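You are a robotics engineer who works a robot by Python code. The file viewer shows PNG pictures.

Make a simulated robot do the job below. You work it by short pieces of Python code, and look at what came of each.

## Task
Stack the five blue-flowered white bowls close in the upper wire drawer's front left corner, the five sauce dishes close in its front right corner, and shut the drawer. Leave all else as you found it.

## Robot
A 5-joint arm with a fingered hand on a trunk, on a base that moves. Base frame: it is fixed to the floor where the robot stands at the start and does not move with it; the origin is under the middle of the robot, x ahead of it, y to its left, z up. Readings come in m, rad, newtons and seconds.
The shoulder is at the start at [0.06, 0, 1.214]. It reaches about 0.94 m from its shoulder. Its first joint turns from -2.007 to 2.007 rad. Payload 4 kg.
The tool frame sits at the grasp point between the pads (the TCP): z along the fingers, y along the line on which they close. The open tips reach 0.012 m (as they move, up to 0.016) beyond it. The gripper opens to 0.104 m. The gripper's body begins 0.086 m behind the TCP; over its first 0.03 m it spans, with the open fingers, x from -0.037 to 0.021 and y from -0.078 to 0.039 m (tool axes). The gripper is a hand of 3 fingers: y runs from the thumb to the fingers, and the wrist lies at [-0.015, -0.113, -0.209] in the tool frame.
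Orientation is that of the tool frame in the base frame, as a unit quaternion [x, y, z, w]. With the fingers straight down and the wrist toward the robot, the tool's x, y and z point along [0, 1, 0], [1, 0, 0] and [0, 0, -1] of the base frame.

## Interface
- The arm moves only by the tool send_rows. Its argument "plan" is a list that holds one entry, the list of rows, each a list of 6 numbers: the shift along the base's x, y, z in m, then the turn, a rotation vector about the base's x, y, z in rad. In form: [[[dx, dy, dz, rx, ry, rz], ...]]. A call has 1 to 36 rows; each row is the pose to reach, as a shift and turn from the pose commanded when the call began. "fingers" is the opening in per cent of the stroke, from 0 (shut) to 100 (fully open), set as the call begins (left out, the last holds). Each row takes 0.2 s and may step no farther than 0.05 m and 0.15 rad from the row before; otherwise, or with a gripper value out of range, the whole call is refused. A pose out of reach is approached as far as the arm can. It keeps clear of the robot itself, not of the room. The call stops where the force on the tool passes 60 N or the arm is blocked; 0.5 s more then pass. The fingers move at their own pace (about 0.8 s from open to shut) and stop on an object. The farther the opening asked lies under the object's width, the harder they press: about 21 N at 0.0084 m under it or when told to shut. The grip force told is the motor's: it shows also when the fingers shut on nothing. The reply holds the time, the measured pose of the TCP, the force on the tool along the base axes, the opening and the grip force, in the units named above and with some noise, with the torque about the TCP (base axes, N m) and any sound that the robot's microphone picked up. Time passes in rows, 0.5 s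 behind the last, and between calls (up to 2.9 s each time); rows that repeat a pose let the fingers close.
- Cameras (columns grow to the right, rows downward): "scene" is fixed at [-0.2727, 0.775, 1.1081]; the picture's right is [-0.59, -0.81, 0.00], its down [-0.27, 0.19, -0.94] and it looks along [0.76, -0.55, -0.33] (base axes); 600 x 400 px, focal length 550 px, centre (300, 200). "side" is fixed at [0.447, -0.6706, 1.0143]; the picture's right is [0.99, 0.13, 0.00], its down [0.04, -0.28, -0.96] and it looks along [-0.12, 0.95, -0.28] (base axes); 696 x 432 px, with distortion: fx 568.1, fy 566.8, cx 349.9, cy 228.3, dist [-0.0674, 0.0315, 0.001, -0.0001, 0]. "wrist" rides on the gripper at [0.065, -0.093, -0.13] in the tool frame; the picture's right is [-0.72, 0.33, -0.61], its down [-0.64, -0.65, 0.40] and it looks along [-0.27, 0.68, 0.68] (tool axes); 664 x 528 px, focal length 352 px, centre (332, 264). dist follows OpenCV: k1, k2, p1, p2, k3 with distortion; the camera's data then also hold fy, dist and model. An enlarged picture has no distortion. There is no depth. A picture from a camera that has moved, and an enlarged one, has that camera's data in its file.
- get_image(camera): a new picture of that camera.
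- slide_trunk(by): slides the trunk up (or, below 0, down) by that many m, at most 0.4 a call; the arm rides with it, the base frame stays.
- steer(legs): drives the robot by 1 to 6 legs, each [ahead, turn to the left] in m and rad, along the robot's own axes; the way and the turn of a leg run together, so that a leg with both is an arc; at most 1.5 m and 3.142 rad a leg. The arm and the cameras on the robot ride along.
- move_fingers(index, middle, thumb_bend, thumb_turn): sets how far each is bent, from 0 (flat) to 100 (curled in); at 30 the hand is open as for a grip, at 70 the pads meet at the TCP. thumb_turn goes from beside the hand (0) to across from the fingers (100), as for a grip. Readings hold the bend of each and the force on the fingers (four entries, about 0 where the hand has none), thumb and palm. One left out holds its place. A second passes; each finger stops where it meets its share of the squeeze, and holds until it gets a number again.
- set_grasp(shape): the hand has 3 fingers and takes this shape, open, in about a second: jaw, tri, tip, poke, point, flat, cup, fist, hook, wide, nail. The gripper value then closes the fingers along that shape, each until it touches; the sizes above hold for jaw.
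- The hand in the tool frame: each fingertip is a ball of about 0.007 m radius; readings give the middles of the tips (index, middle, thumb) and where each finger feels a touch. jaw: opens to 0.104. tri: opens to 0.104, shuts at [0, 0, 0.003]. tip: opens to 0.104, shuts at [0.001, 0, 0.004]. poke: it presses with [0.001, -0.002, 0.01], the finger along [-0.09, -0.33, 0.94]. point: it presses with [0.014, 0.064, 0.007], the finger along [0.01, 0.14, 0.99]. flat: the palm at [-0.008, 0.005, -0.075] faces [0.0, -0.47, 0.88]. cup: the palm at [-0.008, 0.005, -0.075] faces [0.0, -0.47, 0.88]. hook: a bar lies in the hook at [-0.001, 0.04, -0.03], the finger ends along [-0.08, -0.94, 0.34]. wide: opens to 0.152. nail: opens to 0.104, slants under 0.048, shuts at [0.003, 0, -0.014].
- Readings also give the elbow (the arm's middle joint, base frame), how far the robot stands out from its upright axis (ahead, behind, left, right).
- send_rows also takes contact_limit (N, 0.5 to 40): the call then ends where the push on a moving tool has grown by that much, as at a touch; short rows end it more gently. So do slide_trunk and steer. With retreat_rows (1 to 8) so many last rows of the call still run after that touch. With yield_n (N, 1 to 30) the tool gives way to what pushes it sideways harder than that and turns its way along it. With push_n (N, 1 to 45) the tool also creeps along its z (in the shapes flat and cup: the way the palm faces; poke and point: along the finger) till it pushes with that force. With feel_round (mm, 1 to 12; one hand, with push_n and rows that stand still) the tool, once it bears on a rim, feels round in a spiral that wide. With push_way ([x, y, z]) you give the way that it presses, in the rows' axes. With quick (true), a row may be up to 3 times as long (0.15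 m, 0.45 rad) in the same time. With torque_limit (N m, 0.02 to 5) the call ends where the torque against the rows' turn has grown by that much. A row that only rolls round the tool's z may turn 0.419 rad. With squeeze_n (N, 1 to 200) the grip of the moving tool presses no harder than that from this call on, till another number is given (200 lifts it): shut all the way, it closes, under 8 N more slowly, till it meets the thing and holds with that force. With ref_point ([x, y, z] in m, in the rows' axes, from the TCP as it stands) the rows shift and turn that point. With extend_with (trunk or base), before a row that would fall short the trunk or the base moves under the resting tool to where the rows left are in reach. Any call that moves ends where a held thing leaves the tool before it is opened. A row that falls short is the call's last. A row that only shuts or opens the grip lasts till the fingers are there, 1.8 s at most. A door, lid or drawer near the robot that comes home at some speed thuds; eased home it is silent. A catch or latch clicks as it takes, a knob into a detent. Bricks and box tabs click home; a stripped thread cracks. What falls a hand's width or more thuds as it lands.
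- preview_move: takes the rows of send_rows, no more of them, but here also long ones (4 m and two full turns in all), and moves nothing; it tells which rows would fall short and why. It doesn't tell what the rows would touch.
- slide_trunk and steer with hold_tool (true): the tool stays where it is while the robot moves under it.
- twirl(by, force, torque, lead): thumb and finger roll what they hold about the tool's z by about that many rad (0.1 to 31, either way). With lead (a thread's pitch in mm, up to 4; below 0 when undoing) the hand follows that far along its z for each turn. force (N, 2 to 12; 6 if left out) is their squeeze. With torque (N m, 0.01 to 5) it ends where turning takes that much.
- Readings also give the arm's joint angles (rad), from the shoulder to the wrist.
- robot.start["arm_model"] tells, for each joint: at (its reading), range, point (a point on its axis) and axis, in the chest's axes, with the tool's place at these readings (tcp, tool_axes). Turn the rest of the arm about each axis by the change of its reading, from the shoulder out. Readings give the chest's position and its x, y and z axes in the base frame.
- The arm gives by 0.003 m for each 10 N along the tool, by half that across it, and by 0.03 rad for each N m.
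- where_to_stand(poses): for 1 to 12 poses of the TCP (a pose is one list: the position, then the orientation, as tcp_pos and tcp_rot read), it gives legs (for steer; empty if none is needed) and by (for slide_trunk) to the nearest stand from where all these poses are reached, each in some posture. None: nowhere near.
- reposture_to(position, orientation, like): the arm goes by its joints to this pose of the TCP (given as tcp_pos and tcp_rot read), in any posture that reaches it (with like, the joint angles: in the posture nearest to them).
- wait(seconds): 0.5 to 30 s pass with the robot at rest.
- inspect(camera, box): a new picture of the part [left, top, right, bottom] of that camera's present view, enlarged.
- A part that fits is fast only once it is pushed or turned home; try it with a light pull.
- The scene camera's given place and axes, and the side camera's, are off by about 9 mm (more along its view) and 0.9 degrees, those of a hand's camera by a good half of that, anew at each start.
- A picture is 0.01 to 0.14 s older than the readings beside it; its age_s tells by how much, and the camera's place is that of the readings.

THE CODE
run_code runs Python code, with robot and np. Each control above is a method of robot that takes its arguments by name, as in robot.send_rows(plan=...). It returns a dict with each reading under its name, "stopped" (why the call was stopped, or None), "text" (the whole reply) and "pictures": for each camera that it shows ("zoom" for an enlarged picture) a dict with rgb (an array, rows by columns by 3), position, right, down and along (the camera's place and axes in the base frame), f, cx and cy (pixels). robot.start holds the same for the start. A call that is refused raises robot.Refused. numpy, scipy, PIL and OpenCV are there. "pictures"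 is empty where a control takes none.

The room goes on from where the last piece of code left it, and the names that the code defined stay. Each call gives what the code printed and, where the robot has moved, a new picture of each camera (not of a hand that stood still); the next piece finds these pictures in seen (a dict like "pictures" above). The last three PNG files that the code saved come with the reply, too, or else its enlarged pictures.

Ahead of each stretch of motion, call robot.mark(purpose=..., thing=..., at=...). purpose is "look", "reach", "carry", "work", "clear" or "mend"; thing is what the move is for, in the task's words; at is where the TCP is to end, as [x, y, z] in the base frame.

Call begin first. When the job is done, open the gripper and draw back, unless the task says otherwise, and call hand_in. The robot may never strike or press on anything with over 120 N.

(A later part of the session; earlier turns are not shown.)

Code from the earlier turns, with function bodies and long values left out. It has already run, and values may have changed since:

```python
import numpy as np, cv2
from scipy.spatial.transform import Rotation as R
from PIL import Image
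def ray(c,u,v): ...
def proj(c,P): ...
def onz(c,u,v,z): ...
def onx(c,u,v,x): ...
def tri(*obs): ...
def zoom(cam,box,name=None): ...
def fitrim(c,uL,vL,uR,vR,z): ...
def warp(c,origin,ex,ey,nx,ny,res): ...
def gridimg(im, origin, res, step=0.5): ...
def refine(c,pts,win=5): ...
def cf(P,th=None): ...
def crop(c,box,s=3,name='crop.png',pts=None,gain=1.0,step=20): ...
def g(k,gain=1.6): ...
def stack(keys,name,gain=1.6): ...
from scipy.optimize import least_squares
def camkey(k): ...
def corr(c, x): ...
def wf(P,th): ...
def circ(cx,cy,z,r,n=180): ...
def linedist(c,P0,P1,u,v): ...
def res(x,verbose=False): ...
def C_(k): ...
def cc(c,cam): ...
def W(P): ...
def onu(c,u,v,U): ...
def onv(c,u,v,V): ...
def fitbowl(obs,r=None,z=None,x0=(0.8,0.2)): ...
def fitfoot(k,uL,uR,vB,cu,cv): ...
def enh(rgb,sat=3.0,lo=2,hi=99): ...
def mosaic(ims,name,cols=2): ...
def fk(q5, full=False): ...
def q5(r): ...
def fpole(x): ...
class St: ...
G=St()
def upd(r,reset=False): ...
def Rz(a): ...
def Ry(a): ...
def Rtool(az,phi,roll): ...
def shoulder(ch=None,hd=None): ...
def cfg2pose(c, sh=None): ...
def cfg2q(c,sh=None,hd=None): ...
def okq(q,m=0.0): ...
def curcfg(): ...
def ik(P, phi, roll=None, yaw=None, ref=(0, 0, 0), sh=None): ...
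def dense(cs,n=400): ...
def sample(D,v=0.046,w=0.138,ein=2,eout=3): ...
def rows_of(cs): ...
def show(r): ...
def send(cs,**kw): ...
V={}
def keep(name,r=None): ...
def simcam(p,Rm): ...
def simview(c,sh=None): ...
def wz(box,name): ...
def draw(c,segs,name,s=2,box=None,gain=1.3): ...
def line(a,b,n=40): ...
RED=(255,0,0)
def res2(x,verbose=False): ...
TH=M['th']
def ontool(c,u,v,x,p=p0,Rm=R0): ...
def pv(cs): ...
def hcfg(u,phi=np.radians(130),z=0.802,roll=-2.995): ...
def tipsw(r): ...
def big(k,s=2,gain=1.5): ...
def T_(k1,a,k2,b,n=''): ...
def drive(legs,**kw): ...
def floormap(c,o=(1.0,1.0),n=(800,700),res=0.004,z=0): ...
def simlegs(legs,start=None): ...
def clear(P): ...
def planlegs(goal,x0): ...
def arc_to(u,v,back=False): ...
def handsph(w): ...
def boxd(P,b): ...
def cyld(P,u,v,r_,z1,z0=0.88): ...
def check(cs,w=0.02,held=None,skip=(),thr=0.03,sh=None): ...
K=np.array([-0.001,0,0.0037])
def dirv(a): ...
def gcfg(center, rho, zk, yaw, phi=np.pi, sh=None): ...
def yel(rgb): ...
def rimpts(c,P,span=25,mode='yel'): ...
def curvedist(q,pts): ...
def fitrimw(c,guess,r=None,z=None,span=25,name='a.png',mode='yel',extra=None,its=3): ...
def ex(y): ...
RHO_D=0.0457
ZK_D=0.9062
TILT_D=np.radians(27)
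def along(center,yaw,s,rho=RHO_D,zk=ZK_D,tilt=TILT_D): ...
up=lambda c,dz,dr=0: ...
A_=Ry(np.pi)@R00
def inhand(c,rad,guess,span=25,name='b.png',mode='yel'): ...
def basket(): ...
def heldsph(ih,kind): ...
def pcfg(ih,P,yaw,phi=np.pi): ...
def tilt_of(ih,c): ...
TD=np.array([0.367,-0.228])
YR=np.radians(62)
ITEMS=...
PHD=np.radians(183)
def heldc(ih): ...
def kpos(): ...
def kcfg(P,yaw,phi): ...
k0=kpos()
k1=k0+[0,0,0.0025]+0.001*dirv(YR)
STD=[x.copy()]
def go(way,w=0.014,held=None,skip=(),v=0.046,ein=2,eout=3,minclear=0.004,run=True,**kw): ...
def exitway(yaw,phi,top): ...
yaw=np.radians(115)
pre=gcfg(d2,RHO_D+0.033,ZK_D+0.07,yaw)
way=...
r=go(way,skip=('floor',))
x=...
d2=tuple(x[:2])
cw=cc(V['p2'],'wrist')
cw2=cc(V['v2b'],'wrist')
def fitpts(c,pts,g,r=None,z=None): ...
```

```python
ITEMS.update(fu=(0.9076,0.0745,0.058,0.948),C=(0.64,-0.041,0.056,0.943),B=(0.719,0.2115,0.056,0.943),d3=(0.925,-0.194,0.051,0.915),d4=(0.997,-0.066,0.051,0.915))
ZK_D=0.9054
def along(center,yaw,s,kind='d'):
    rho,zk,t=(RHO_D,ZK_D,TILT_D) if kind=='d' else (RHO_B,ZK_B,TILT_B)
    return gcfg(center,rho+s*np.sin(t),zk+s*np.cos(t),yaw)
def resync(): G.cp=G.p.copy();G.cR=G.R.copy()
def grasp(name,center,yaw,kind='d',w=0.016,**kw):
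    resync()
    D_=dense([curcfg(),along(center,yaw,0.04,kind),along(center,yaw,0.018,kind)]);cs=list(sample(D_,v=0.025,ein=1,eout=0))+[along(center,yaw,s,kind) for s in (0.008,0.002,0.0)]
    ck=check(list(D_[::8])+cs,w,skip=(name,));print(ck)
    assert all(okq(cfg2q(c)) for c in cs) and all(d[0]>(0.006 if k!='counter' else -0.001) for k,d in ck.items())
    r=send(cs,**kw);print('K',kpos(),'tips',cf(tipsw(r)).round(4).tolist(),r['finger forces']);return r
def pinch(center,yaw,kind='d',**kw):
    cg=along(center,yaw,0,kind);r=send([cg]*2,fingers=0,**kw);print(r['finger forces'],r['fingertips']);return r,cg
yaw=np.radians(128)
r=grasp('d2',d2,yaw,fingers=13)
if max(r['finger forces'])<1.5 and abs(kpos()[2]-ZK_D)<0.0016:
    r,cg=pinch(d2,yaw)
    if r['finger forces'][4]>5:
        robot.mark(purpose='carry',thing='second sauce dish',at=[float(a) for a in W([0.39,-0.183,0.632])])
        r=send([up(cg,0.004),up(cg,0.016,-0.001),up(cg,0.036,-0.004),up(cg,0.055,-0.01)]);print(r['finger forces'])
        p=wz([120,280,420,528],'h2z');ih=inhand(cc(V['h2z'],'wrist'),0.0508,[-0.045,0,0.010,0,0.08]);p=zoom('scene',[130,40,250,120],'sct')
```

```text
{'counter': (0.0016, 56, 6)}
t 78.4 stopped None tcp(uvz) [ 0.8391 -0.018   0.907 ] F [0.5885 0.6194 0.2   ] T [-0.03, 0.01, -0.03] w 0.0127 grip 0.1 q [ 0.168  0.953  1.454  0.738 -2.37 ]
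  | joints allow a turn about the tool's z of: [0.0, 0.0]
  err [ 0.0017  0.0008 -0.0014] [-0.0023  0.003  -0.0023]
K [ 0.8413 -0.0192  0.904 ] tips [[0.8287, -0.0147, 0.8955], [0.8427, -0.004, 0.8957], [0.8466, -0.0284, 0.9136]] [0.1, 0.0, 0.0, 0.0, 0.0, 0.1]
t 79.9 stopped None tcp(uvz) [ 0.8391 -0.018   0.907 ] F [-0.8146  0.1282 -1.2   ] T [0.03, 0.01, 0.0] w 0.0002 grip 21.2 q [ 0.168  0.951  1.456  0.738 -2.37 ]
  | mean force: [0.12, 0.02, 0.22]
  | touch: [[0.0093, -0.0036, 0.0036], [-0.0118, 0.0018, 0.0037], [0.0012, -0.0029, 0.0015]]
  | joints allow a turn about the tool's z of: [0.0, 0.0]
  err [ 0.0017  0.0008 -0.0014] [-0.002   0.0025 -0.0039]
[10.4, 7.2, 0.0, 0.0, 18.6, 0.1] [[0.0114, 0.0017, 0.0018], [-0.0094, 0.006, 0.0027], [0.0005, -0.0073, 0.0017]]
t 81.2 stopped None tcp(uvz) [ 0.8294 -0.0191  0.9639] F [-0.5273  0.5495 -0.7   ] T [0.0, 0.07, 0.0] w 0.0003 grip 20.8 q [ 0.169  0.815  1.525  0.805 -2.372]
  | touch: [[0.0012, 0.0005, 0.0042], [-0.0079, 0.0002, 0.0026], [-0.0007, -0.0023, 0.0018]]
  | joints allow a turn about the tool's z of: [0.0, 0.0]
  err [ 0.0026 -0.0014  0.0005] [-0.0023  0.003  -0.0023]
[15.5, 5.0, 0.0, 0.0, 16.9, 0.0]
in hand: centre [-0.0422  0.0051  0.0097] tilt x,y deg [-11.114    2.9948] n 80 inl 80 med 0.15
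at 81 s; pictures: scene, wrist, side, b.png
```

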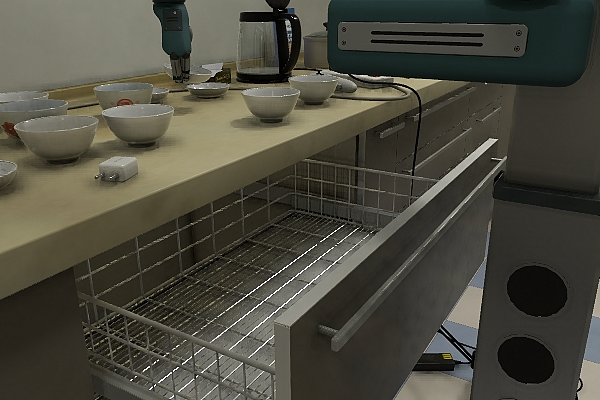

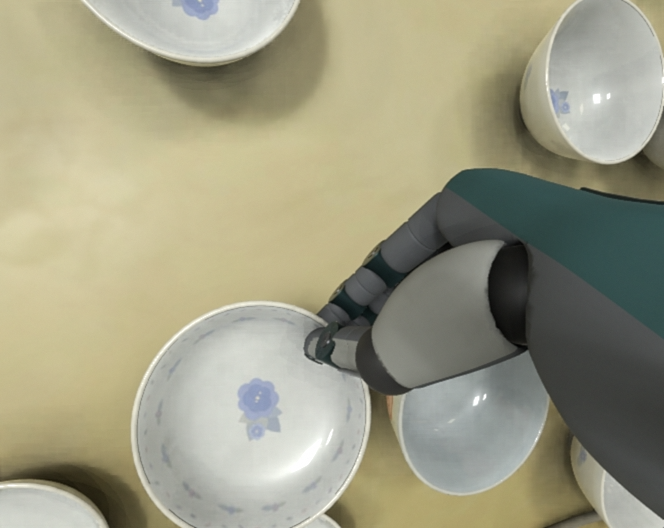

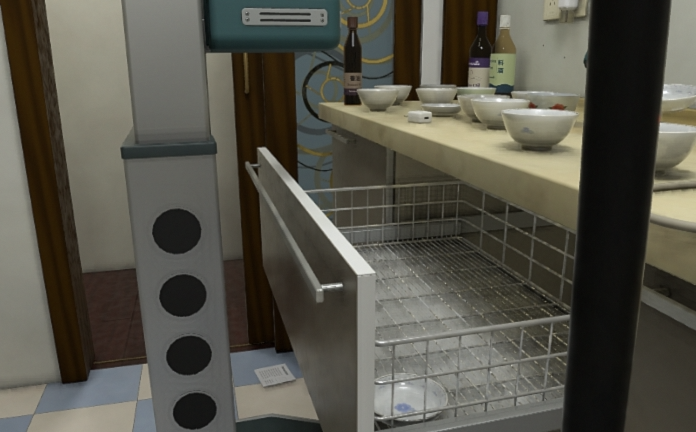

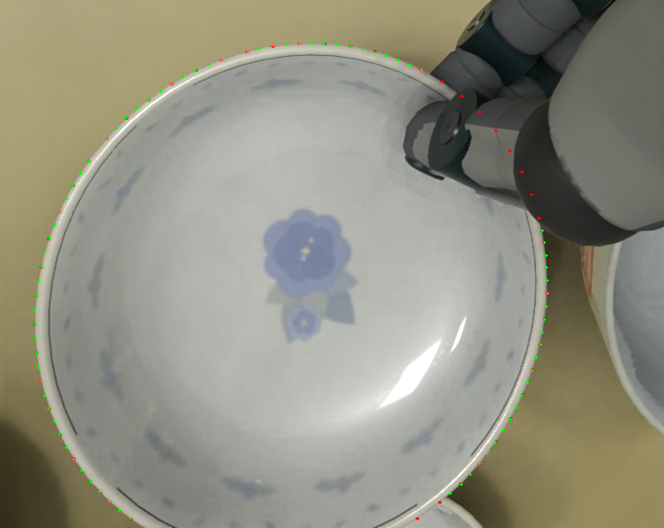

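```python
def heldrim(ih,rad,n=60):
    Q=circ(0,0,0,rad,n)@R.from_rotvec([ih[3],ih[4],0]).as_matrix().T+ih[:3];return G.p+G.R@K+Q@(G.R@A_.T).T
p=zoom('scene',[150,45,240,105],'sct');draw(C_('sct'),[(heldrim(ih,0.0508),RED)],'a.png',2,gain=1.6)
print(r['fingertips'],r['bend'])
for yw in (40,50,62,70):
  for ph in (180,183,186,189,192):
    c=pcfg(ih,[*TD,0.64],np.radians(yw),np.radians(ph));print(yw,ph,tilt_of(ih,c),c[4].round(2),check([c],0.0,heldsph(ih,'d'),thr=0.02))
```

```text
[[0.0019, 0.0054, 0.0033], [-0.0099, 0.004, 0.002], [0.0005, -0.0073, 0.0017]] [70.0, 71.0, 70.0, 100.0]
40 180 (np.float64(11.510427566434656), array([-0.0841,  0.181 ,  0.9799])) -1.74 {'front': (0.0079, 0, 34), 'right': (0.0082, 0, 40), 'floor': (0.0084, 0, 78)}
40 183 (np.float64(8.529127336481706), array([-0.058 ,  0.1365,  0.9889])) -1.74 {'front': (0.0078, 0, 34), 'right': (0.0078, 0, 40), 'floor': (0.0096, 0, 78)}
40 186 (np.float64(5.567751451685271), array([-0.0316,  0.0917,  0.9953])) -1.74 {'front': (0.0077, 0, 34), 'right': (0.0076, 0, 40), 'floor': (0.0109, 0, 78)}
40 189 (np.float64(2.692857849732735), array([-0.0052,  0.0467,  0.9989])) -1.74 {'front': (0.0077, 0, 34), 'right': (0.0074, 0, 40), 'floor': (0.0122, 0, 77), 'counter': (0.0184, 0, 22)}
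40 192 (np.float64(1.2251126657086724), array([0.0213, 0.0016, 0.9998])) -1.74 {'front': (0.0077, 0, 34), 'right': (0.0074, 0, 40), 'floor': (0.0129, 0, 95), 'counter': (0.0125, 0, 22)}
50 180 (np.float64(11.510427566434656), array([-0.1142,  0.1636,  0.9799])) -1.91 {'front': (0.008, 0, 34), 'right': (0.0081, 0, 40), 'floor': (0.0084, 0, 78)}
50 183 (np.float64(8.523054271445439), array([-0.0881,  0.1191,  0.989 ])) -1.91 {'front': (0.0079, 0, 34), 'right': (0.0078, 0, 40), 'floor': (0.0096, 0, 78)}
50 186 (np.float64(5.54918561299793), array([-0.0619,  0.0743,  0.9953])) -1.91 {'front': (0.0078, 0, 34), 'right': (0.0075, 0, 40), 'floor': (0.0109, 0, 78)}
50 189 (np.float64(2.634951799884897), array([-0.0354,  0.0293,  0.9989])) -1.91 {'front': (0.0077, 0, 34), 'right': (0.0074, 0, 40), 'floor': (0.0122, 0, 79)}
50 192 (np.float64(1.0445039600897013), array([-0.009 , -0.0159,  0.9998])) -1.91 {'front': (0.0077, 0, 34), 'right': (0.0074, 0, 40), 'floor': (0.013, 0, 86), 'counter': (0.0198, 0, 22)}
62 180 (np.float64(11.510427566434656), array([-0.1457,  0.1363,  0.9799])) -2.13 {'front': (0.008, 0, 33), 'right': (0.0077, 0, 39), 'floor': (0.0084, 0, 78)}
62 183 (np.float64(8.689613921889016), array([-0.1202,  0.0915,  0.9885])) -2.13 {'front': (0.0079, 0, 33), 'right': (0.0074, 0, 39), 'floor': (0.0096, 0, 78)}
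62 186 (np.float64(6.042162042353929), array([-0.0945,  0.0464,  0.9944])) -2.13 {'front': (0.0077, 0, 33), 'right': (0.0073, 0, 39), 'floor': (0.0107, 0, 79)}
62 189 (np.float64(3.9351034485152776), array([-0.0686,  0.0011,  0.9976])) -2.13 {'front': (0.0076, 0, 33), 'right': (0.0072, 0, 39), 'floor': (0.0116, 0, 81)}
62 192 (np.float64(3.5272361625814104), array([-0.0427, -0.0443,  0.9981])) -2.13 {'front': (0.0076, 0, 33), 'right': (0.0073, 0, 39), 'floor': (0.0118, 0, 84)}
70 180 (np.float64(11.51042756643472), array([-0.1633,  0.1147,  0.9799])) -2.29 {'panel': (0.0129, 0, 23), 'front': (0.0084, 0, 32), 'right': (0.0077, 0, 38), 'floor': (0.0084, 0, 78)}
70 183 (np.float64(8.912700050667677), array([-0.1384,  0.0695,  0.9879])) -2.29 {'panel': (0.017, 0, 23), 'front': (0.0082, 0, 32), 'right': (0.0075, 0, 38), 'floor': (0.0095, 0, 79)}
70 186 (np.float64(6.658518327875044), array([-0.1134,  0.0241,  0.9933])) -2.29 {'front': (0.008, 0, 32), 'right': (0.0074, 0, 38), 'floor': (0.0104, 0, 80)}
70 189 (np.float64(5.214314390039121), array([-0.0883, -0.0215,  0.9959])) -2.29 {'front': (0.0079, 0, 32), 'right': (0.0074, 0, 38), 'floor': (0.0111, 0, 81)}
70 192 (np.float64(5.291119347118518), array([-0.0631, -0.0672,  0.9957])) -2.29 {'front': (0.0078, 0, 32), 'right': (0.0076, 0, 38), 'floor': (0.011, 0, 83)}
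at 81 s; pictures: a.png
```

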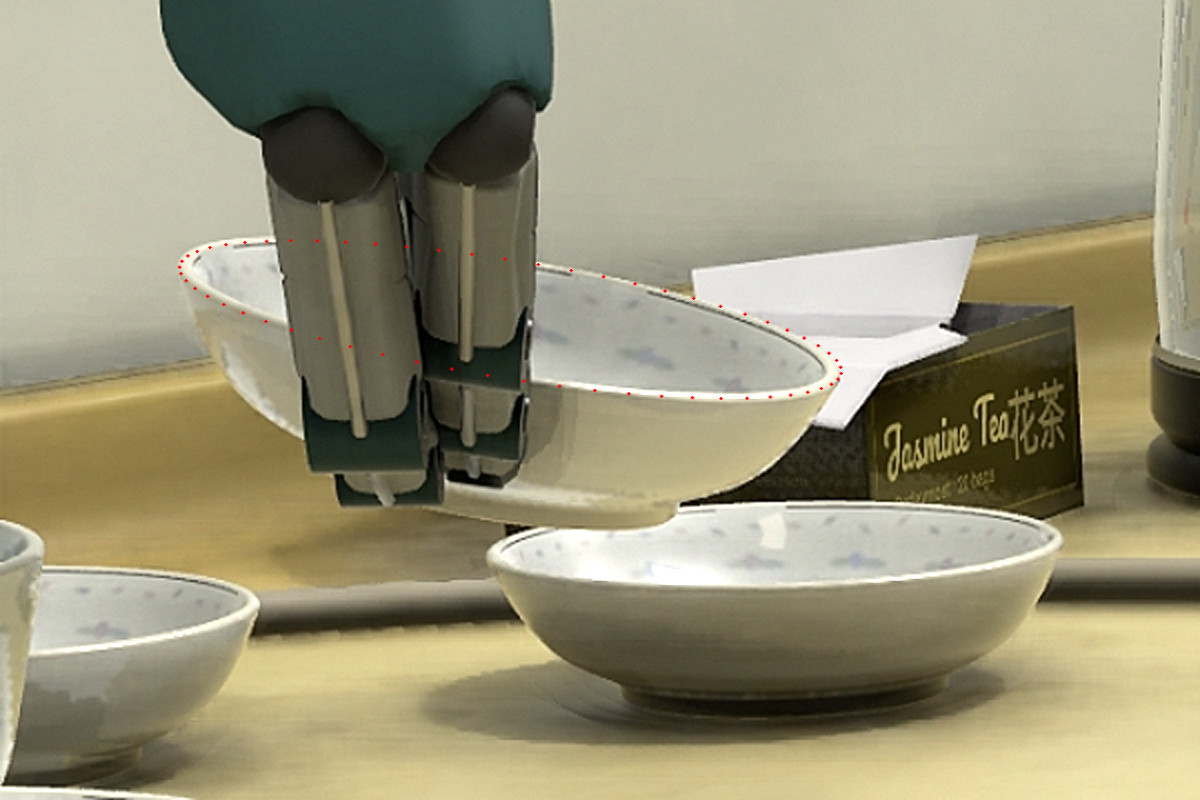

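```python
del ITEMS['d2']
def best_pose(ih,T,z,yaws,kind,phis=range(168,197),extra=0.0):
    best=None;hs=heldsph(ih,kind)
    for yw in yaws:
        for ph in phis:
            c=pcfg(ih,[*T,z],np.radians(yw),np.radians(ph));t=tilt_of(ih,c)[0]
            if not okq(cfg2q(c)): continue
            cost=t+0.03*abs(yw-np.mean(yaws))+0.05*abs(ph-180)
            if best is not None and cost>best[0]: continue
            ck=check([c],0.02,None,skip=('floor',),thr=0.016)
            if not ck: best=(cost,yw,ph,t)
    print('best yaw, phi, tilt',best[1:]);return np.radians(best[1]),np.radians(best[2])
def carry_dish(ih,n):
    T=STD[-1][:2];ztop=STD[-1][3]
    yw,ph=best_pose(ih,T,ztop+0.012,range(40,72,2),'d')
    h=heldc(ih);c0=curcfg();y0=c0[0]-c0[4]-TH
    f=lambda a,b,t:a+(b-a)*t
    way=[c0,pcfg(ih,[f(h[0],0.5,.35),f(h[1],-0.17,.35),1.015],f(y0,yw,.3),f(np.pi,ph,.15)),pcfg(ih,[0.50,-0.18,1.0],f(y0,yw,.72),f(np.pi,ph,.45)),pcfg(ih,[0.395,-0.21,0.89],f(y0,yw,.96),f(np.pi,ph,.75)),
         pcfg(ih,[0.378,-0.219,0.76],yw,ph),pcfg(ih,[*T,ztop+0.036],yw,ph)]
    resync();r=go(way,0.0,heldsph(ih,'d'),v=0.044)
    return r,yw,ph
r,yw,ph=carry_dish(ih,2)
if r:
    print(r['finger forces']);p=wz([110,280,420,528],'q2z');ih=inhand(cc(V['q2z'],'wrist'),0.0508,ih,span=20,mode='lum');print(heldc(ih),tilt_of(ih,curcfg()))
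    p=zoom('side',[350,320,490,432],'sdq');draw(C_('sdq'),[(heldrim(ih,0.0508),RED)],'a.png',1)
```

```text
best yaw, phi, tilt (46, 191, np.float64(0.5108883225578276))
rows 20 ok True {'front': (0.0099, 99, 34), 'right': (0.0083, 99, 40), 'counter': (0.016, 99, 22), 'panel': (0.0251, 99, 34)}
t 85.8 stopped None tcp(uvz) [ 0.4021 -0.1953  0.6531] F [ 0.0029 -0.7616 -0.7   ] T [-0.01, -0.04, -0.02] w 0.0002 grip 21.0 q [ 1.058  1.386  1.789  0.157 -1.834]
  | touch: [[0.0086, -0.0024, 0.0027], [-0.012, 0.0019, 0.004], [0.0002, -0.0028, 0.0014]]
  | joints allow a turn about the tool's z of: [0.0, 0.0]
  err [-0.0008  0.0018 -0.0039] [-0.0019 -0.0008  0.    ]
[11.8, 6.8, 0.1, 0.0, 18.9, 0.1]
in hand: centre [-0.0406  0.0012  0.0136] tilt x,y deg [-6.0528  6.5431] n 62 inl 38 med 0.89
[ 0.3731 -0.2275  0.6615] (np.float64(5.790812058882905), array([ 0.1006, -0.0073,  0.9949]))
at 86 s; pictures: scene, wrist, side, b.png, a.png
```

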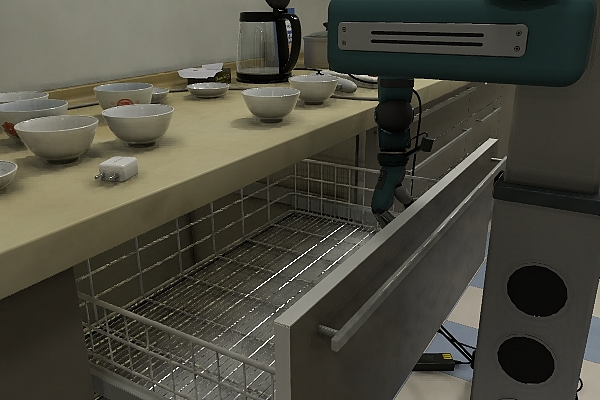

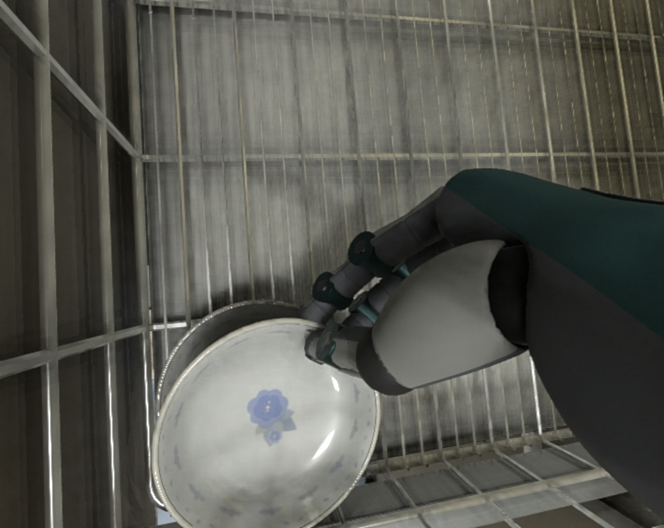

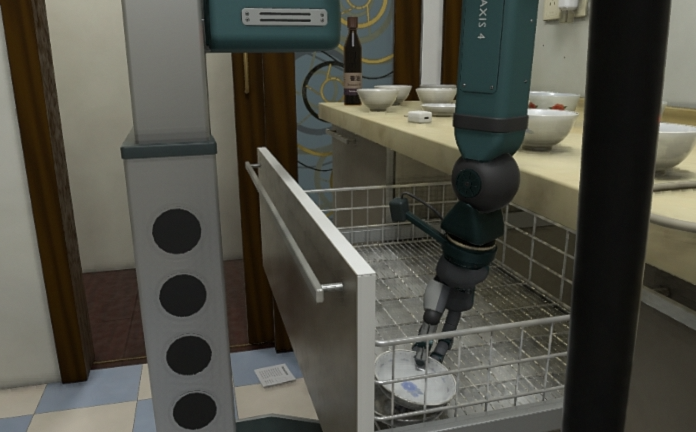

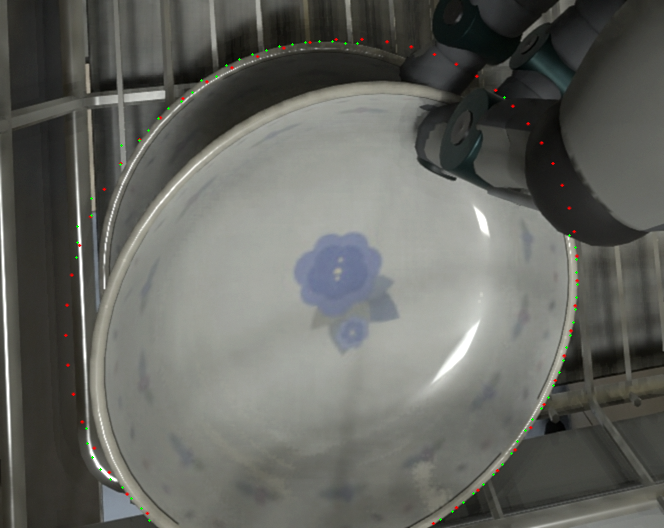

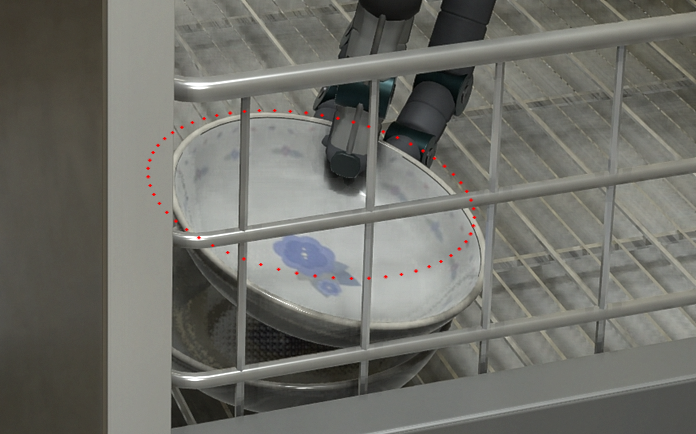

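```python
def inhand_pts(obs,rad,g):
    def f(y): return np.concatenate([curvedist(proj(c,heldrim(y,rad,720)),np.array(p,float))*w for c,p,w in obs])
    s=least_squares(f,g,x_scale=[.001,.001,.001,.02,.02]);print(s.x[:3],np.degrees(s.x[3:]),np.round(s.fun,1));return s.x
ih=inhand_pts([(cc(V['q2z'],'wrist'),[(370,81),(280,95),(190,152),(125,252),(90,380),(110,468),(578,290),(555,390),(490,485)],1),(C_('sdq'),[(240,113),(174,170),(230,285),(370,327),(484,265),(440,178)],0.3)],0.0508,ih)
p=wz([110,280,420,528],'q2z');ihb=inhand(cc(V['q2z'],'wrist'),0.0508,ih,span=6,mode='lum');print(heldc(ihb),tilt_of(ihb,curcfg()),check([curcfg()],0.0,heldsph(ihb,'d')))
print(r['fingertips'],r['bend'])
rr=robot.get_image(camera='side');print({k:v for k,v in rr.items() if k not in('pictures',)})
```

```text
[-0.0447 -0.0074  0.0107] [1.5421 5.1635] [ 1.9 -3.6 -3.1  6.  -0.2 -1.9 -0.2 -0.4  0.  -2.4  1.3 -3.4 -1.6  1.9 -0.2]
in hand: centre [-0.0447 -0.0078  0.0105] tilt x,y deg [3.3342 4.3052] n 80 inl 61 med 0.26
[ 0.3763 -0.2361  0.6566] (np.float64(13.934430685674625), array([ 0.1907, -0.147 ,  0.9706])) {'front': (0.0181, 0, 34), 'right': (-0.0003, 0, 40), 'floor': (0.0241, 0, 91), 'counter': (0.0164, 0, 22)}
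[[0.0094, 0.0017, 0.0036], [-0.0121, 0.0059, 0.0029], [0.0005, -0.0073, 0.0017]] [71.0, 70.0, 70.0, 100.0]
{'stopped': None, 'text': 'taken', 'taken': ''}
at 86 s; pictures: b.png
```

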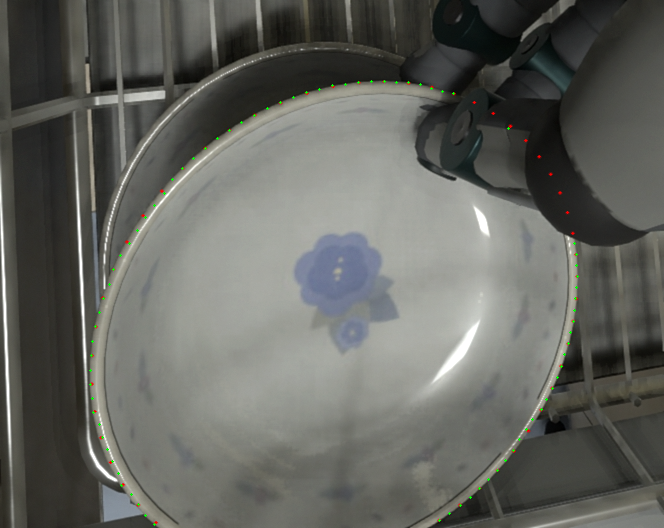

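```python
ih=ihb;T=STD[-1][:2];ztop=STD[-1][3]
yw,ph=best_pose(ih,T,ztop+0.012,range(46,68,2),'d')
resync();r=go([curcfg(),pcfg(ih,[*T,ztop+0.027],yw,ph)],0.0,heldsph(ih,'d'),skip=('right',),v=0.02,squeeze_n=12,fingers=0)
if r:
    print(r['finger forces'],r['fingertips']);p=wz([110,280,420,528],'q2z');ih=inhand(cc(V['q2z'],'wrist'),0.0508,ih,span=14,mode='lum');print(heldc(ih),tilt_of(ih,curcfg()))
    p=zoom('side',[350,320,490,432],'sdq');draw(C_('sdq'),[(heldrim(ih,0.0508),RED)],'a.png',1)
```

```text
best yaw, phi, tilt (56, 179, np.float64(5.333563048794358))
rows 4 ok True {'front': (0.0097, 99, 33), 'floor': (0.0225, 49, 92), 'counter': (0.0164, 0, 22), 'panel': (0.0216, 99, 23)}
t 87.0 stopped None tcp(uvz) [ 0.3888 -0.1838  0.6482] F [-0.7004  1.166  -0.6   ] T [0.04, -0.02, 0.0] w 0.0002 grip 12.3 q [ 1.075  1.395  1.979 -0.248 -2.023]
  | touch: [[0.0056, 0.0004, 0.0046], [-0.0103, -0.0012, 0.0055], [0.0032, -0.0026, 0.002]]
  | joints allow a turn about the tool's z of: [0.0, 0.0]
  err [0.0009 0.0002 0.0031] [0.0009 0.0013 0.0005]
[9.2, 1.3, 0.0, 0.0, 9.9, 0.0] [[0.0055, 0.0047, 0.0037], [-0.0106, 0.0046, 0.002], [0.0021, -0.008, 0.0024]]
in hand: centre [-0.0466 -0.0019  0.004 ] tilt x,y deg [-7.7038 -3.1447] n 60 inl 33 med 1.38
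[ 0.364  -0.2259  0.6496] (np.float64(8.941935094219597), array([-0.1494,  0.0429,  0.9878]))
at 87 s; pictures: scene, wrist, side, b.png, a.png
```

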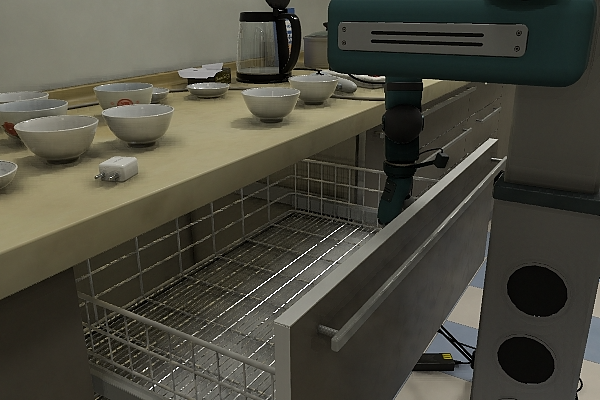

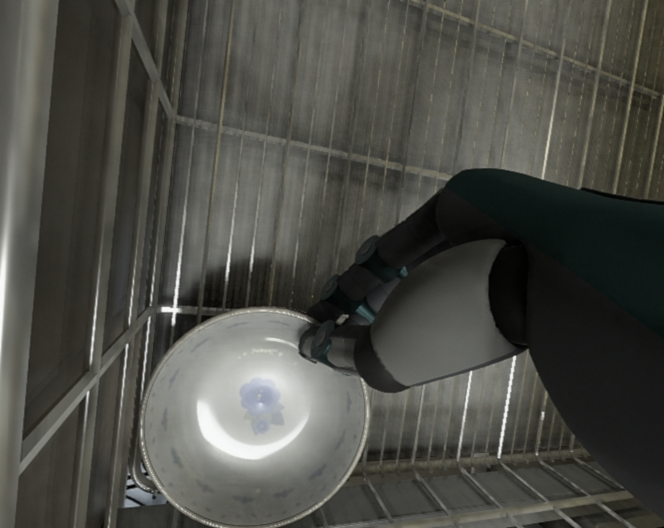

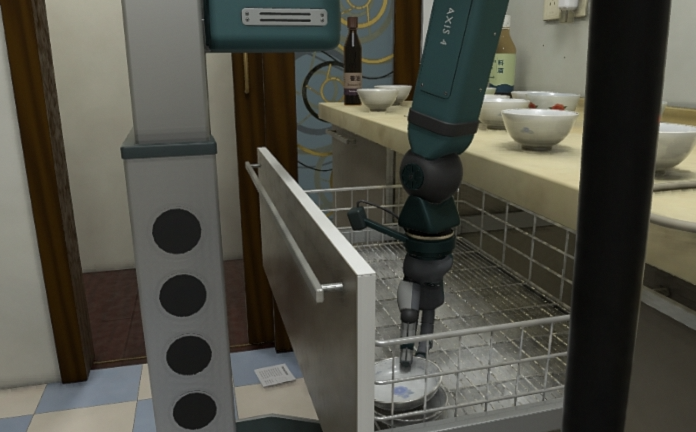

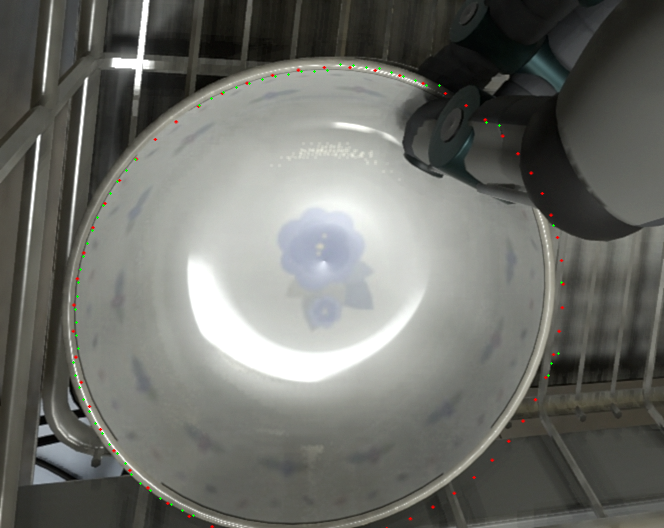

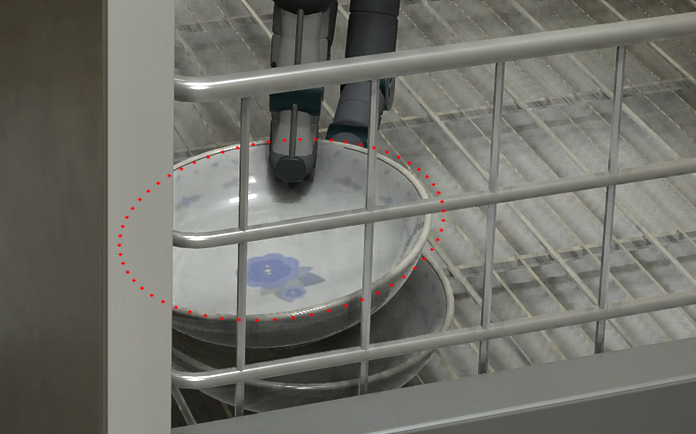

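```python
ih=inhand_pts([(cc(V['q2z'],'wrist'),[(340,57),(240,76),(140,135),(85,215),(69,310),(100,425),(170,495),(440,495),(520,410),(556,290)],1),(C_('sdq'),[(290,139),(180,160),(260,322),(380,285),(432,215)],0.3)],0.0508,ih)
p=wz([110,280,420,528],'q2z');ih=inhand(cc(V['q2z'],'wrist'),0.0508,ih,span=5,mode='lum',name='b.png');print(heldc(ih),tilt_of(ih,curcfg()))
```

```text
[-0.0465  0.0008  0.0034] [-9.8707 -5.0195] [-2.1  3.1 -0.4 -1.5  1.3 -0.5  0.9 -1.6  1.2  0.8  0.9 -1.9  0.6  0.   0.5]
in hand: centre [-0.0461 -0.0002  0.0022] tilt x,y deg [-7.6639 -1.4862] n 95 inl 76 med 0.55
[ 0.3628 -0.2245  0.6478] (np.float64(8.53797887948751), array([-0.1327,  0.0665,  0.9889]))
at 87 s; pictures: b.png
```

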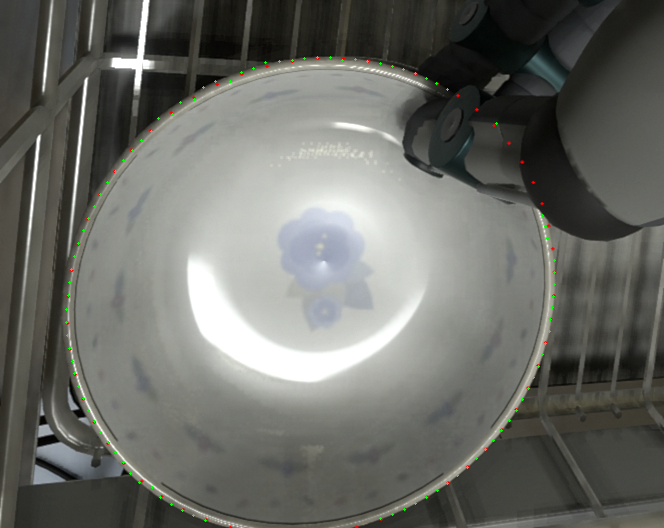

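```python
resync();k=kpos();kt=np.array([*T,0])+0.0455*dirv(yw)+[0,0,ztop+0.013];print(k,kt)
cs=[kcfg(k+(kt-k)*np.array([a,a,b]),yw,ph+np.radians(2)*a) for a,b in((0.6,0.2),(1,0.55),(1,0.85),(1,1))];ph+=np.radians(2)
r=send(cs,contact_limit=1.6);print(kpos(),r['finger forces'])
p=zoom('side',[350,320,490,432],'sdq');Image.fromarray(g('sdq',1.2)).save('a.png')
```

```text
[ 0.3884 -0.1862  0.6453] [ 0.3943 -0.1896  0.6391]
t 88.0 stopped None tcp(uvz) [ 0.3959 -0.1871  0.6406] F [ 0.1562  0.3683 -0.8   ] T [0.0, 0.03, 0.01] w 0.0002 grip 11.9 q [ 1.068  1.412  1.923 -0.176 -2.016]
  | touch: [[0.0062, 0.0001, 0.0049], [-0.0103, -0.001, 0.0043], [0.0027, -0.0034, 0.0018]]
  | joints allow a turn about the tool's z of: [0.0, 0.0]
  err [ 0.001   0.0006 -0.0015] [-0.0008  0.0007 -0.0009]
[ 0.3954 -0.1895  0.6376] [8.1, 1.7, 0.0, 0.1, 9.4, 0.0]
at 88 s; pictures: scene, wrist, side, a.png
```

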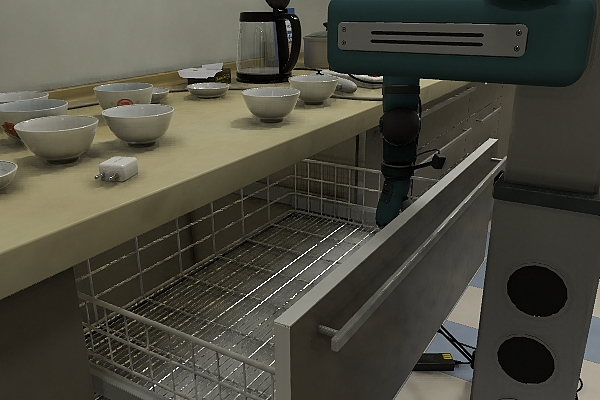

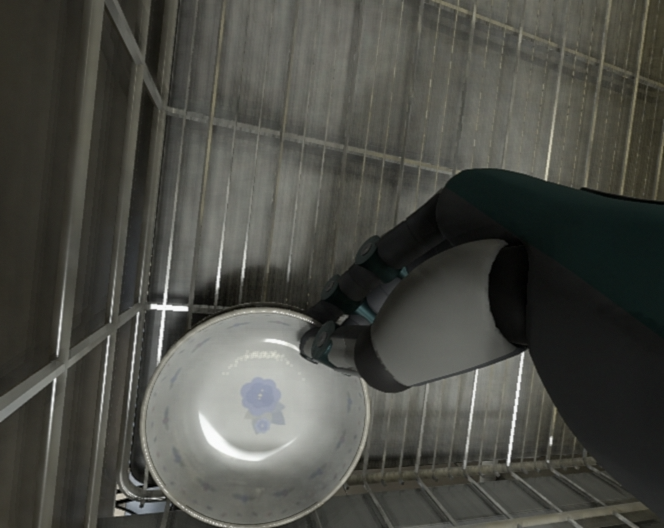

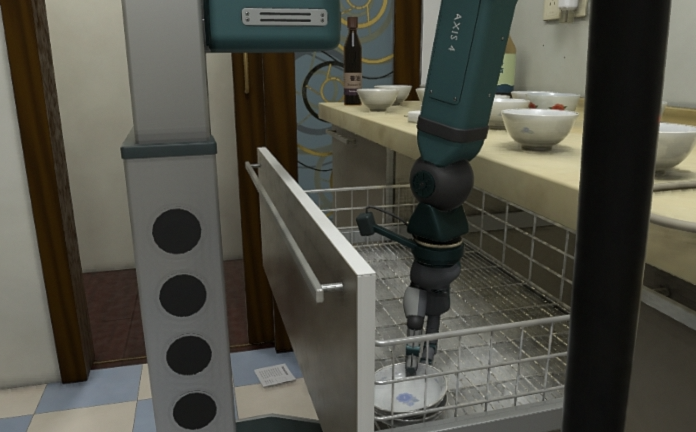

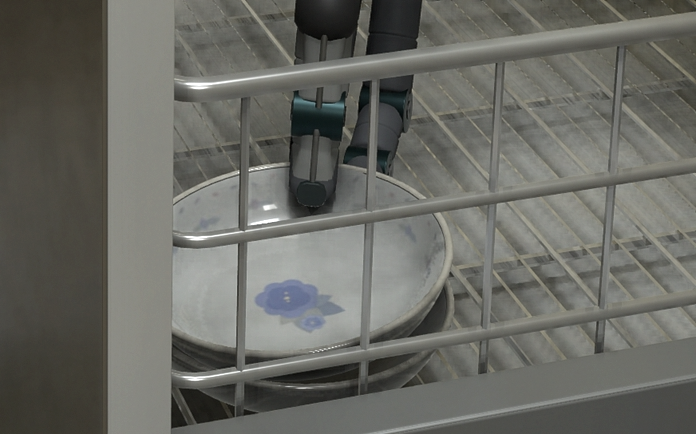

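```python
def release(yw,ph,name,rad,zexp,op=14,out=0.005,upz=0.003):
    resync();k=kpos();o=dirv(yw)
    robot.mark(purpose='clear',thing=name,at=[float(a) for a in G.p+W(out*o)+[0,0,upz]])
    r=send([kcfg(k+0.5*out*o+[0,0,0.6*upz],yw,ph),kcfg(k+out*o+[0,0,upz],yw,ph)],fingers=op);print(r['finger forces'],kpos())
    p=wz([90,260,420,528],'sz');return r
r=release(yw,ph,'second sauce dish',0.0508,0)
x=fitrimw(cc(V['sz'],'wrist'),[*T,0.0508,ztop+0.008],r=0.0508,span=14,mode='lum',name='a.png')
p=zoom('side',[350,330,490,432],'sdq');draw(C_('sdq'),[(W(circ(x[0],x[1],x[3],x[2],60)),RED)],'b.png',1)
```

```text
t 88.9 stopped None tcp(uvz) [ 0.3984 -0.1824  0.6422] F [0.0251 0.3152 0.1   ] T [-0.01, 0.03, -0.02] w 0.0145 grip 0.0 q [ 1.052  1.403  1.939 -0.185 -2.   ]
  | joints allow a turn about the tool's z of: [0.0, 0.0]
  err [-0.0005  0.0004 -0.0014] [-0.0008 -0.0026  0.0023]
[0.0, 0.0, 0.0, 0.0, 0.0, 0.0] [ 0.398  -0.1848  0.6392]
rim [ 0.3688 -0.2291  0.0508  0.6364] n 108 inl 85 med 0.75
at 89 s; pictures: scene, wrist, side, a.png, b.png
```

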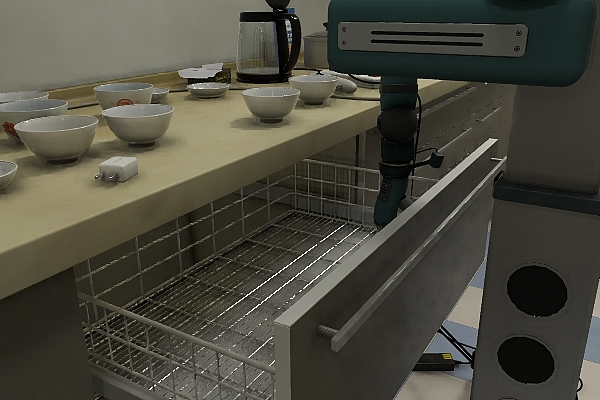

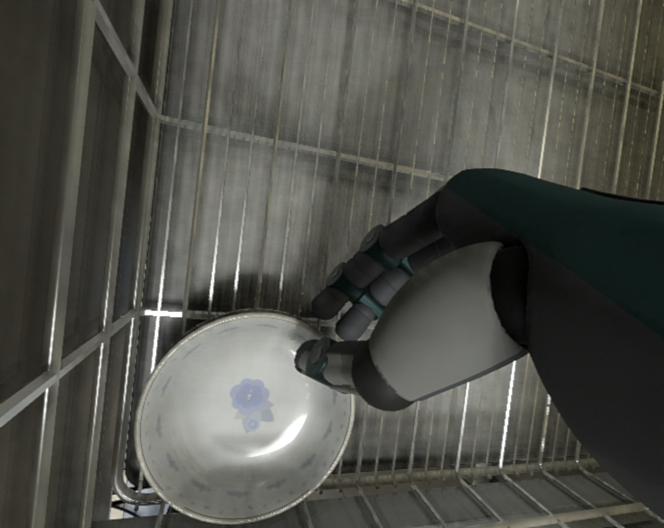

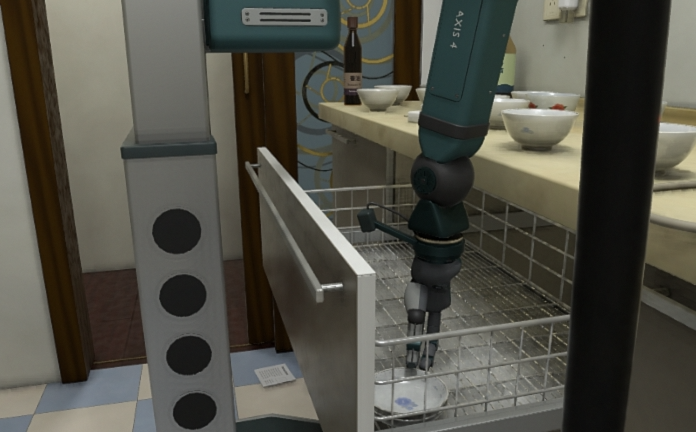

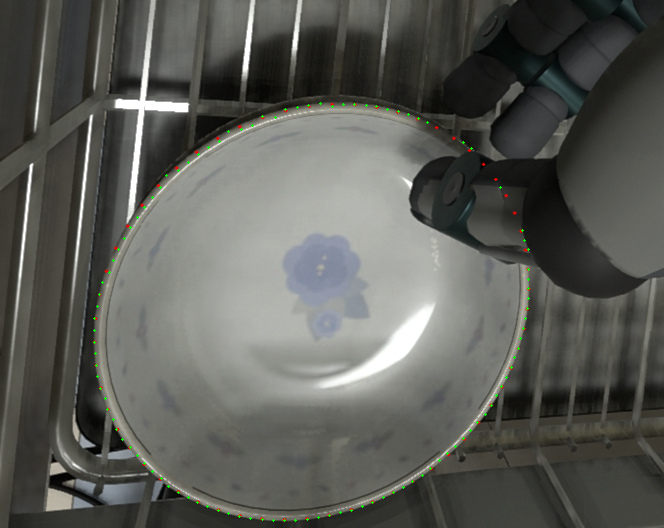

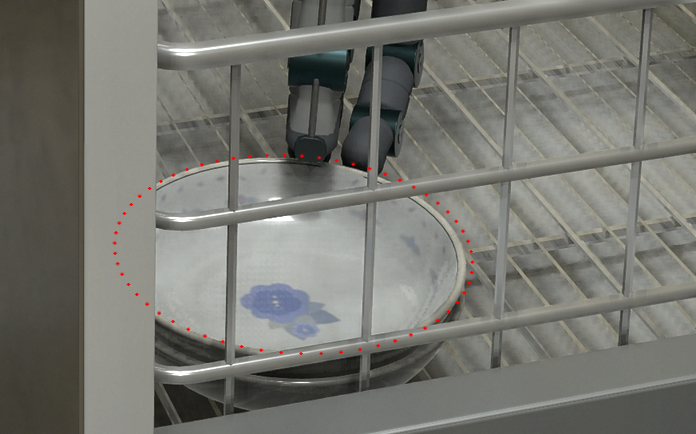

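```python
STD.append(np.array([0.3685,-0.2282,0.0508,0.6355]))
def to_pre(name,center,yaw,yw,ph,kind='d',thing='',via=None,**kw):
    robot.mark(purpose='reach',thing=thing,at=[float(a) for a in cfg2pose(along(center,yaw,0,kind))[0]])
    rho,zk=(RHO_D,ZK_D) if kind=='d' else (RHO_B,ZK_B)
    pre=gcfg(center,rho+0.033,zk+0.07,yaw);kp=np.array([*center,zk+0.07])+(rho+0.033)*dirv(yaw);k=kpos()
    f=lambda a,b,t:a+(b-a)*t
    if via is None:
        sg=1 if k[1]<0.06 else -1
        m1=np.array([0.43,k[1]+0.03*sg,0.89]);m2=np.array([0.53,f(k[1],kp[1],0.4),0.995]);m3=np.array([f(0.53,kp[0],0.55),f(m2[1],kp[1],0.6),max(1.0,kp[2])])
        via=[kcfg(m1,f(yw,yaw,.12),np.pi),kcfg(m2,f(yw,yaw,.42),np.pi),kcfg(m3,f(yw,yaw,.78),np.pi)]
    resync();r=go(exitway(yw,ph,via+[pre]),skip=('floor',),**kw)
    if r:
        keep('p'+name,r);p=wz([50,240,410,528],'pz');rad,z=(0.0508,0.9135) if kind=='d' else (0.0555,0.9415)
        return r,fitrimw(cc(V['pz'],'wrist'),[*center,rad,z],r=rad,span=30)
    return None,None
yaw=np.radians(135)
r,x=to_pre('d3',ITEMS['d3'][:2],yaw,yw,ph,thing='third sauce dish',fingers=13)
print(r['fingertips'])
```

```text
rows 19 ok True {}
t 93.4 stopped None tcp(uvz) [ 0.8647 -0.1381  0.9813] F [-0.4825 -0.8816  0.5   ] T [0.01, 0.0, 0.0] w 0.0153 grip 0.0 q [ 0.36   0.944  1.213  0.988 -2.684]
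  | joints allow a turn about the tool's z of: [0.0, 0.0]
  err [-0.0019 -0.0015  0.0029] [-0.0004  0.0052 -0.0019]
rim [ 0.9236 -0.197   0.0508  0.9134] n 120 inl 120 med 0.24
[[0.0064, 0.0139, 0.0041], [-0.0116, 0.0138, 0.0041], [0.0002, -0.0148, 0.0026]]
at 93 s; pictures: scene, wrist, side, a.png
```

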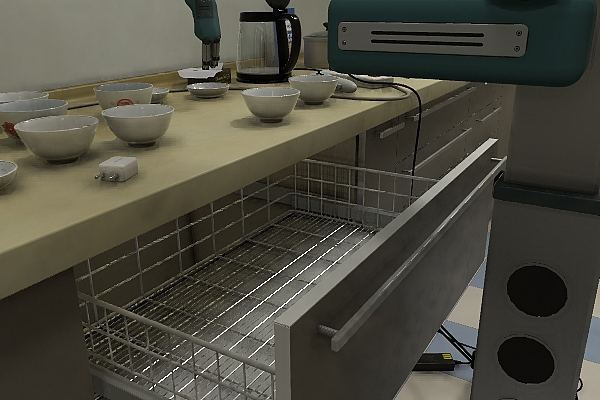

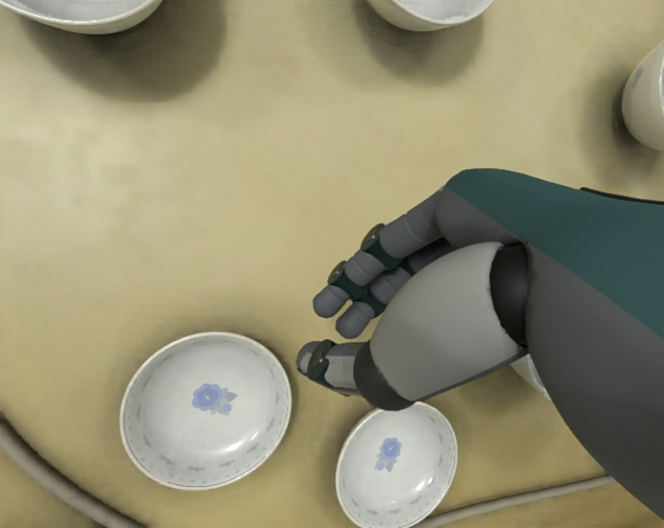

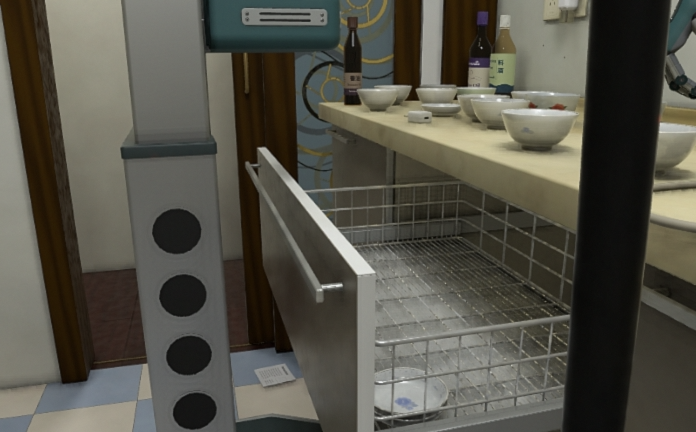

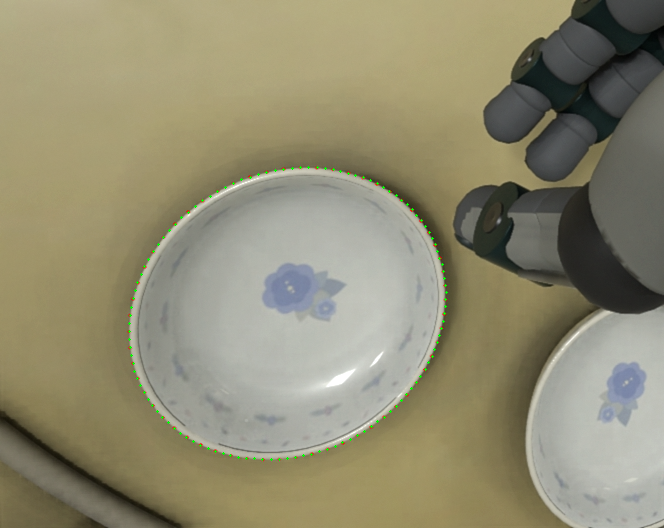

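```python
d3=tuple(x[:2]);ITEMS['d3']=(*d3,0.051,0.915)
x4=fitrimw(cc(V['pd3'],'wrist'),[0.997,-0.066,0.0508,0.9135],r=0.0508,span=10,name=None);ITEMS['d4']=(*x4[:2],0.051,0.915)
ZK_D=0.906
def pick(name,center,yaw,thing,dest,kind='d',sq=16,lift=0.055,w=0.016):
    r=grasp(name,center,yaw,kind,w=w);zk=ZK_D if kind=='d' else ZK_B
    if max(r['finger forces'])>1.5 or abs(kpos()[2]-zk)>0.0022 or r['stopped']: print('CHECK before pinch');return r,None
    r,cg=pinch(center,yaw,kind,squeeze_n=sq)
    if r['finger forces'][4]<4: print('CHECK grip');return r,None
    robot.mark(purpose='carry',thing=thing,at=[float(a) for a in W(dest)])
    r=send([up(cg,0.004),up(cg,0.016,-0.001),up(cg,0.016+(lift-0.016)*0.55,-0.004),up(cg,lift,-0.01)]);print(r['finger forces'],r['fingertips'])
    del ITEMS[name]
    p=wz([90,260,420,528],'hz');ih=inhand(cc(V['hz'],'wrist'),0.0508 if kind=='d' else 0.0555,[-0.045,0,0.009,0,0.05] if kind=='d' else [-0.05,0,0.012,0,0.0],span=30)
    return r,ih
r,ih=pick('d3',d3,yaw,'third sauce dish',[0.395,-0.187,0.65])
```

```text
rim [ 0.9935 -0.0702  0.0508  0.9147] n 84 inl 83 med 0.28
{'counter': (0.0022, 55, 6)}
t 94.9 stopped None tcp(uvz) [ 0.8909 -0.1634  0.9073] F [-0.1311 -0.053   0.4   ] T [0.05, 0.05, -0.02] w 0.0153 grip 0.1 q [ 0.384  1.18   0.981  0.976 -2.716]
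  | joints allow a turn about the tool's z of: [0.0, 0.0]
  err [ 0.0016  0.0011 -0.0017] [-0.0005 -0.0048  0.0064]
K [ 0.8932 -0.1642  0.9044] tips [[0.8803, -0.1619, 0.8956], [0.893, -0.1491, 0.8957], [0.9003, -0.1729, 0.9142]] [0.0, 0.0, 0.0, 0.0, 0.0, 0.0]
t 96.2 stopped None tcp(uvz) [ 0.8907 -0.1633  0.9073] F [0.3793 0.3822 0.6   ] T [0.01, 0.03, 0.02] w 0.002 grip 11.7 q [ 0.384  1.18   0.981  0.976 -2.717]
  | mean force: [0.16, -0.05, 0.14]
  | touch: [[0.005, -0.0003, 0.0044], [-0.0101, -0.0015, 0.0039], [0.0016, -0.0034, 0.0011]]
  | joints allow a turn about the tool's z of: [0.0, 0.0]
  err [ 0.0014  0.0011 -0.0017] [-0.0005 -0.0048  0.0064]
[5.1, 2.8, 0.0, 0.0, 8.0, 0.1] [[0.0065, 0.0045, 0.0036], [-0.011, 0.0052, 0.0027], [0.0005, -0.008, 0.0023]]
t 97.5 stopped None tcp(uvz) [ 0.8816 -0.1612  0.9639] F [-0.5413  0.7726  0.1   ] T [-0.03, 0.01, 0.03] w 0.0003 grip 16.2 q [ 0.387  1.045  1.072  1.019 -2.719]
  | touch: [[0.007, -0.0002, 0.0037], [-0.0113, -0.0007, 0.0043], [0.0011, -0.0028, 0.0022]]
  | joints allow a turn about the tool's z of: [0.0, 0.0]
  err [ 0.0023 -0.0001 -0.0001] [-0.0005 -0.0048  0.0064]
[8.7, 4.2, 0.1, 0.0, 13.1, 0.0] [[0.0062, 0.0044, 0.0029], [-0.0116, 0.0038, 0.0026], [0.0004, -0.008, 0.0017]]
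in hand: centre [-0.0439  0.0044  0.007 ] tilt x,y deg [-0.4252 -1.0325] n 89 inl 87 med 0.22
at 97 s; pictures: scene, wrist, side, b.png
```

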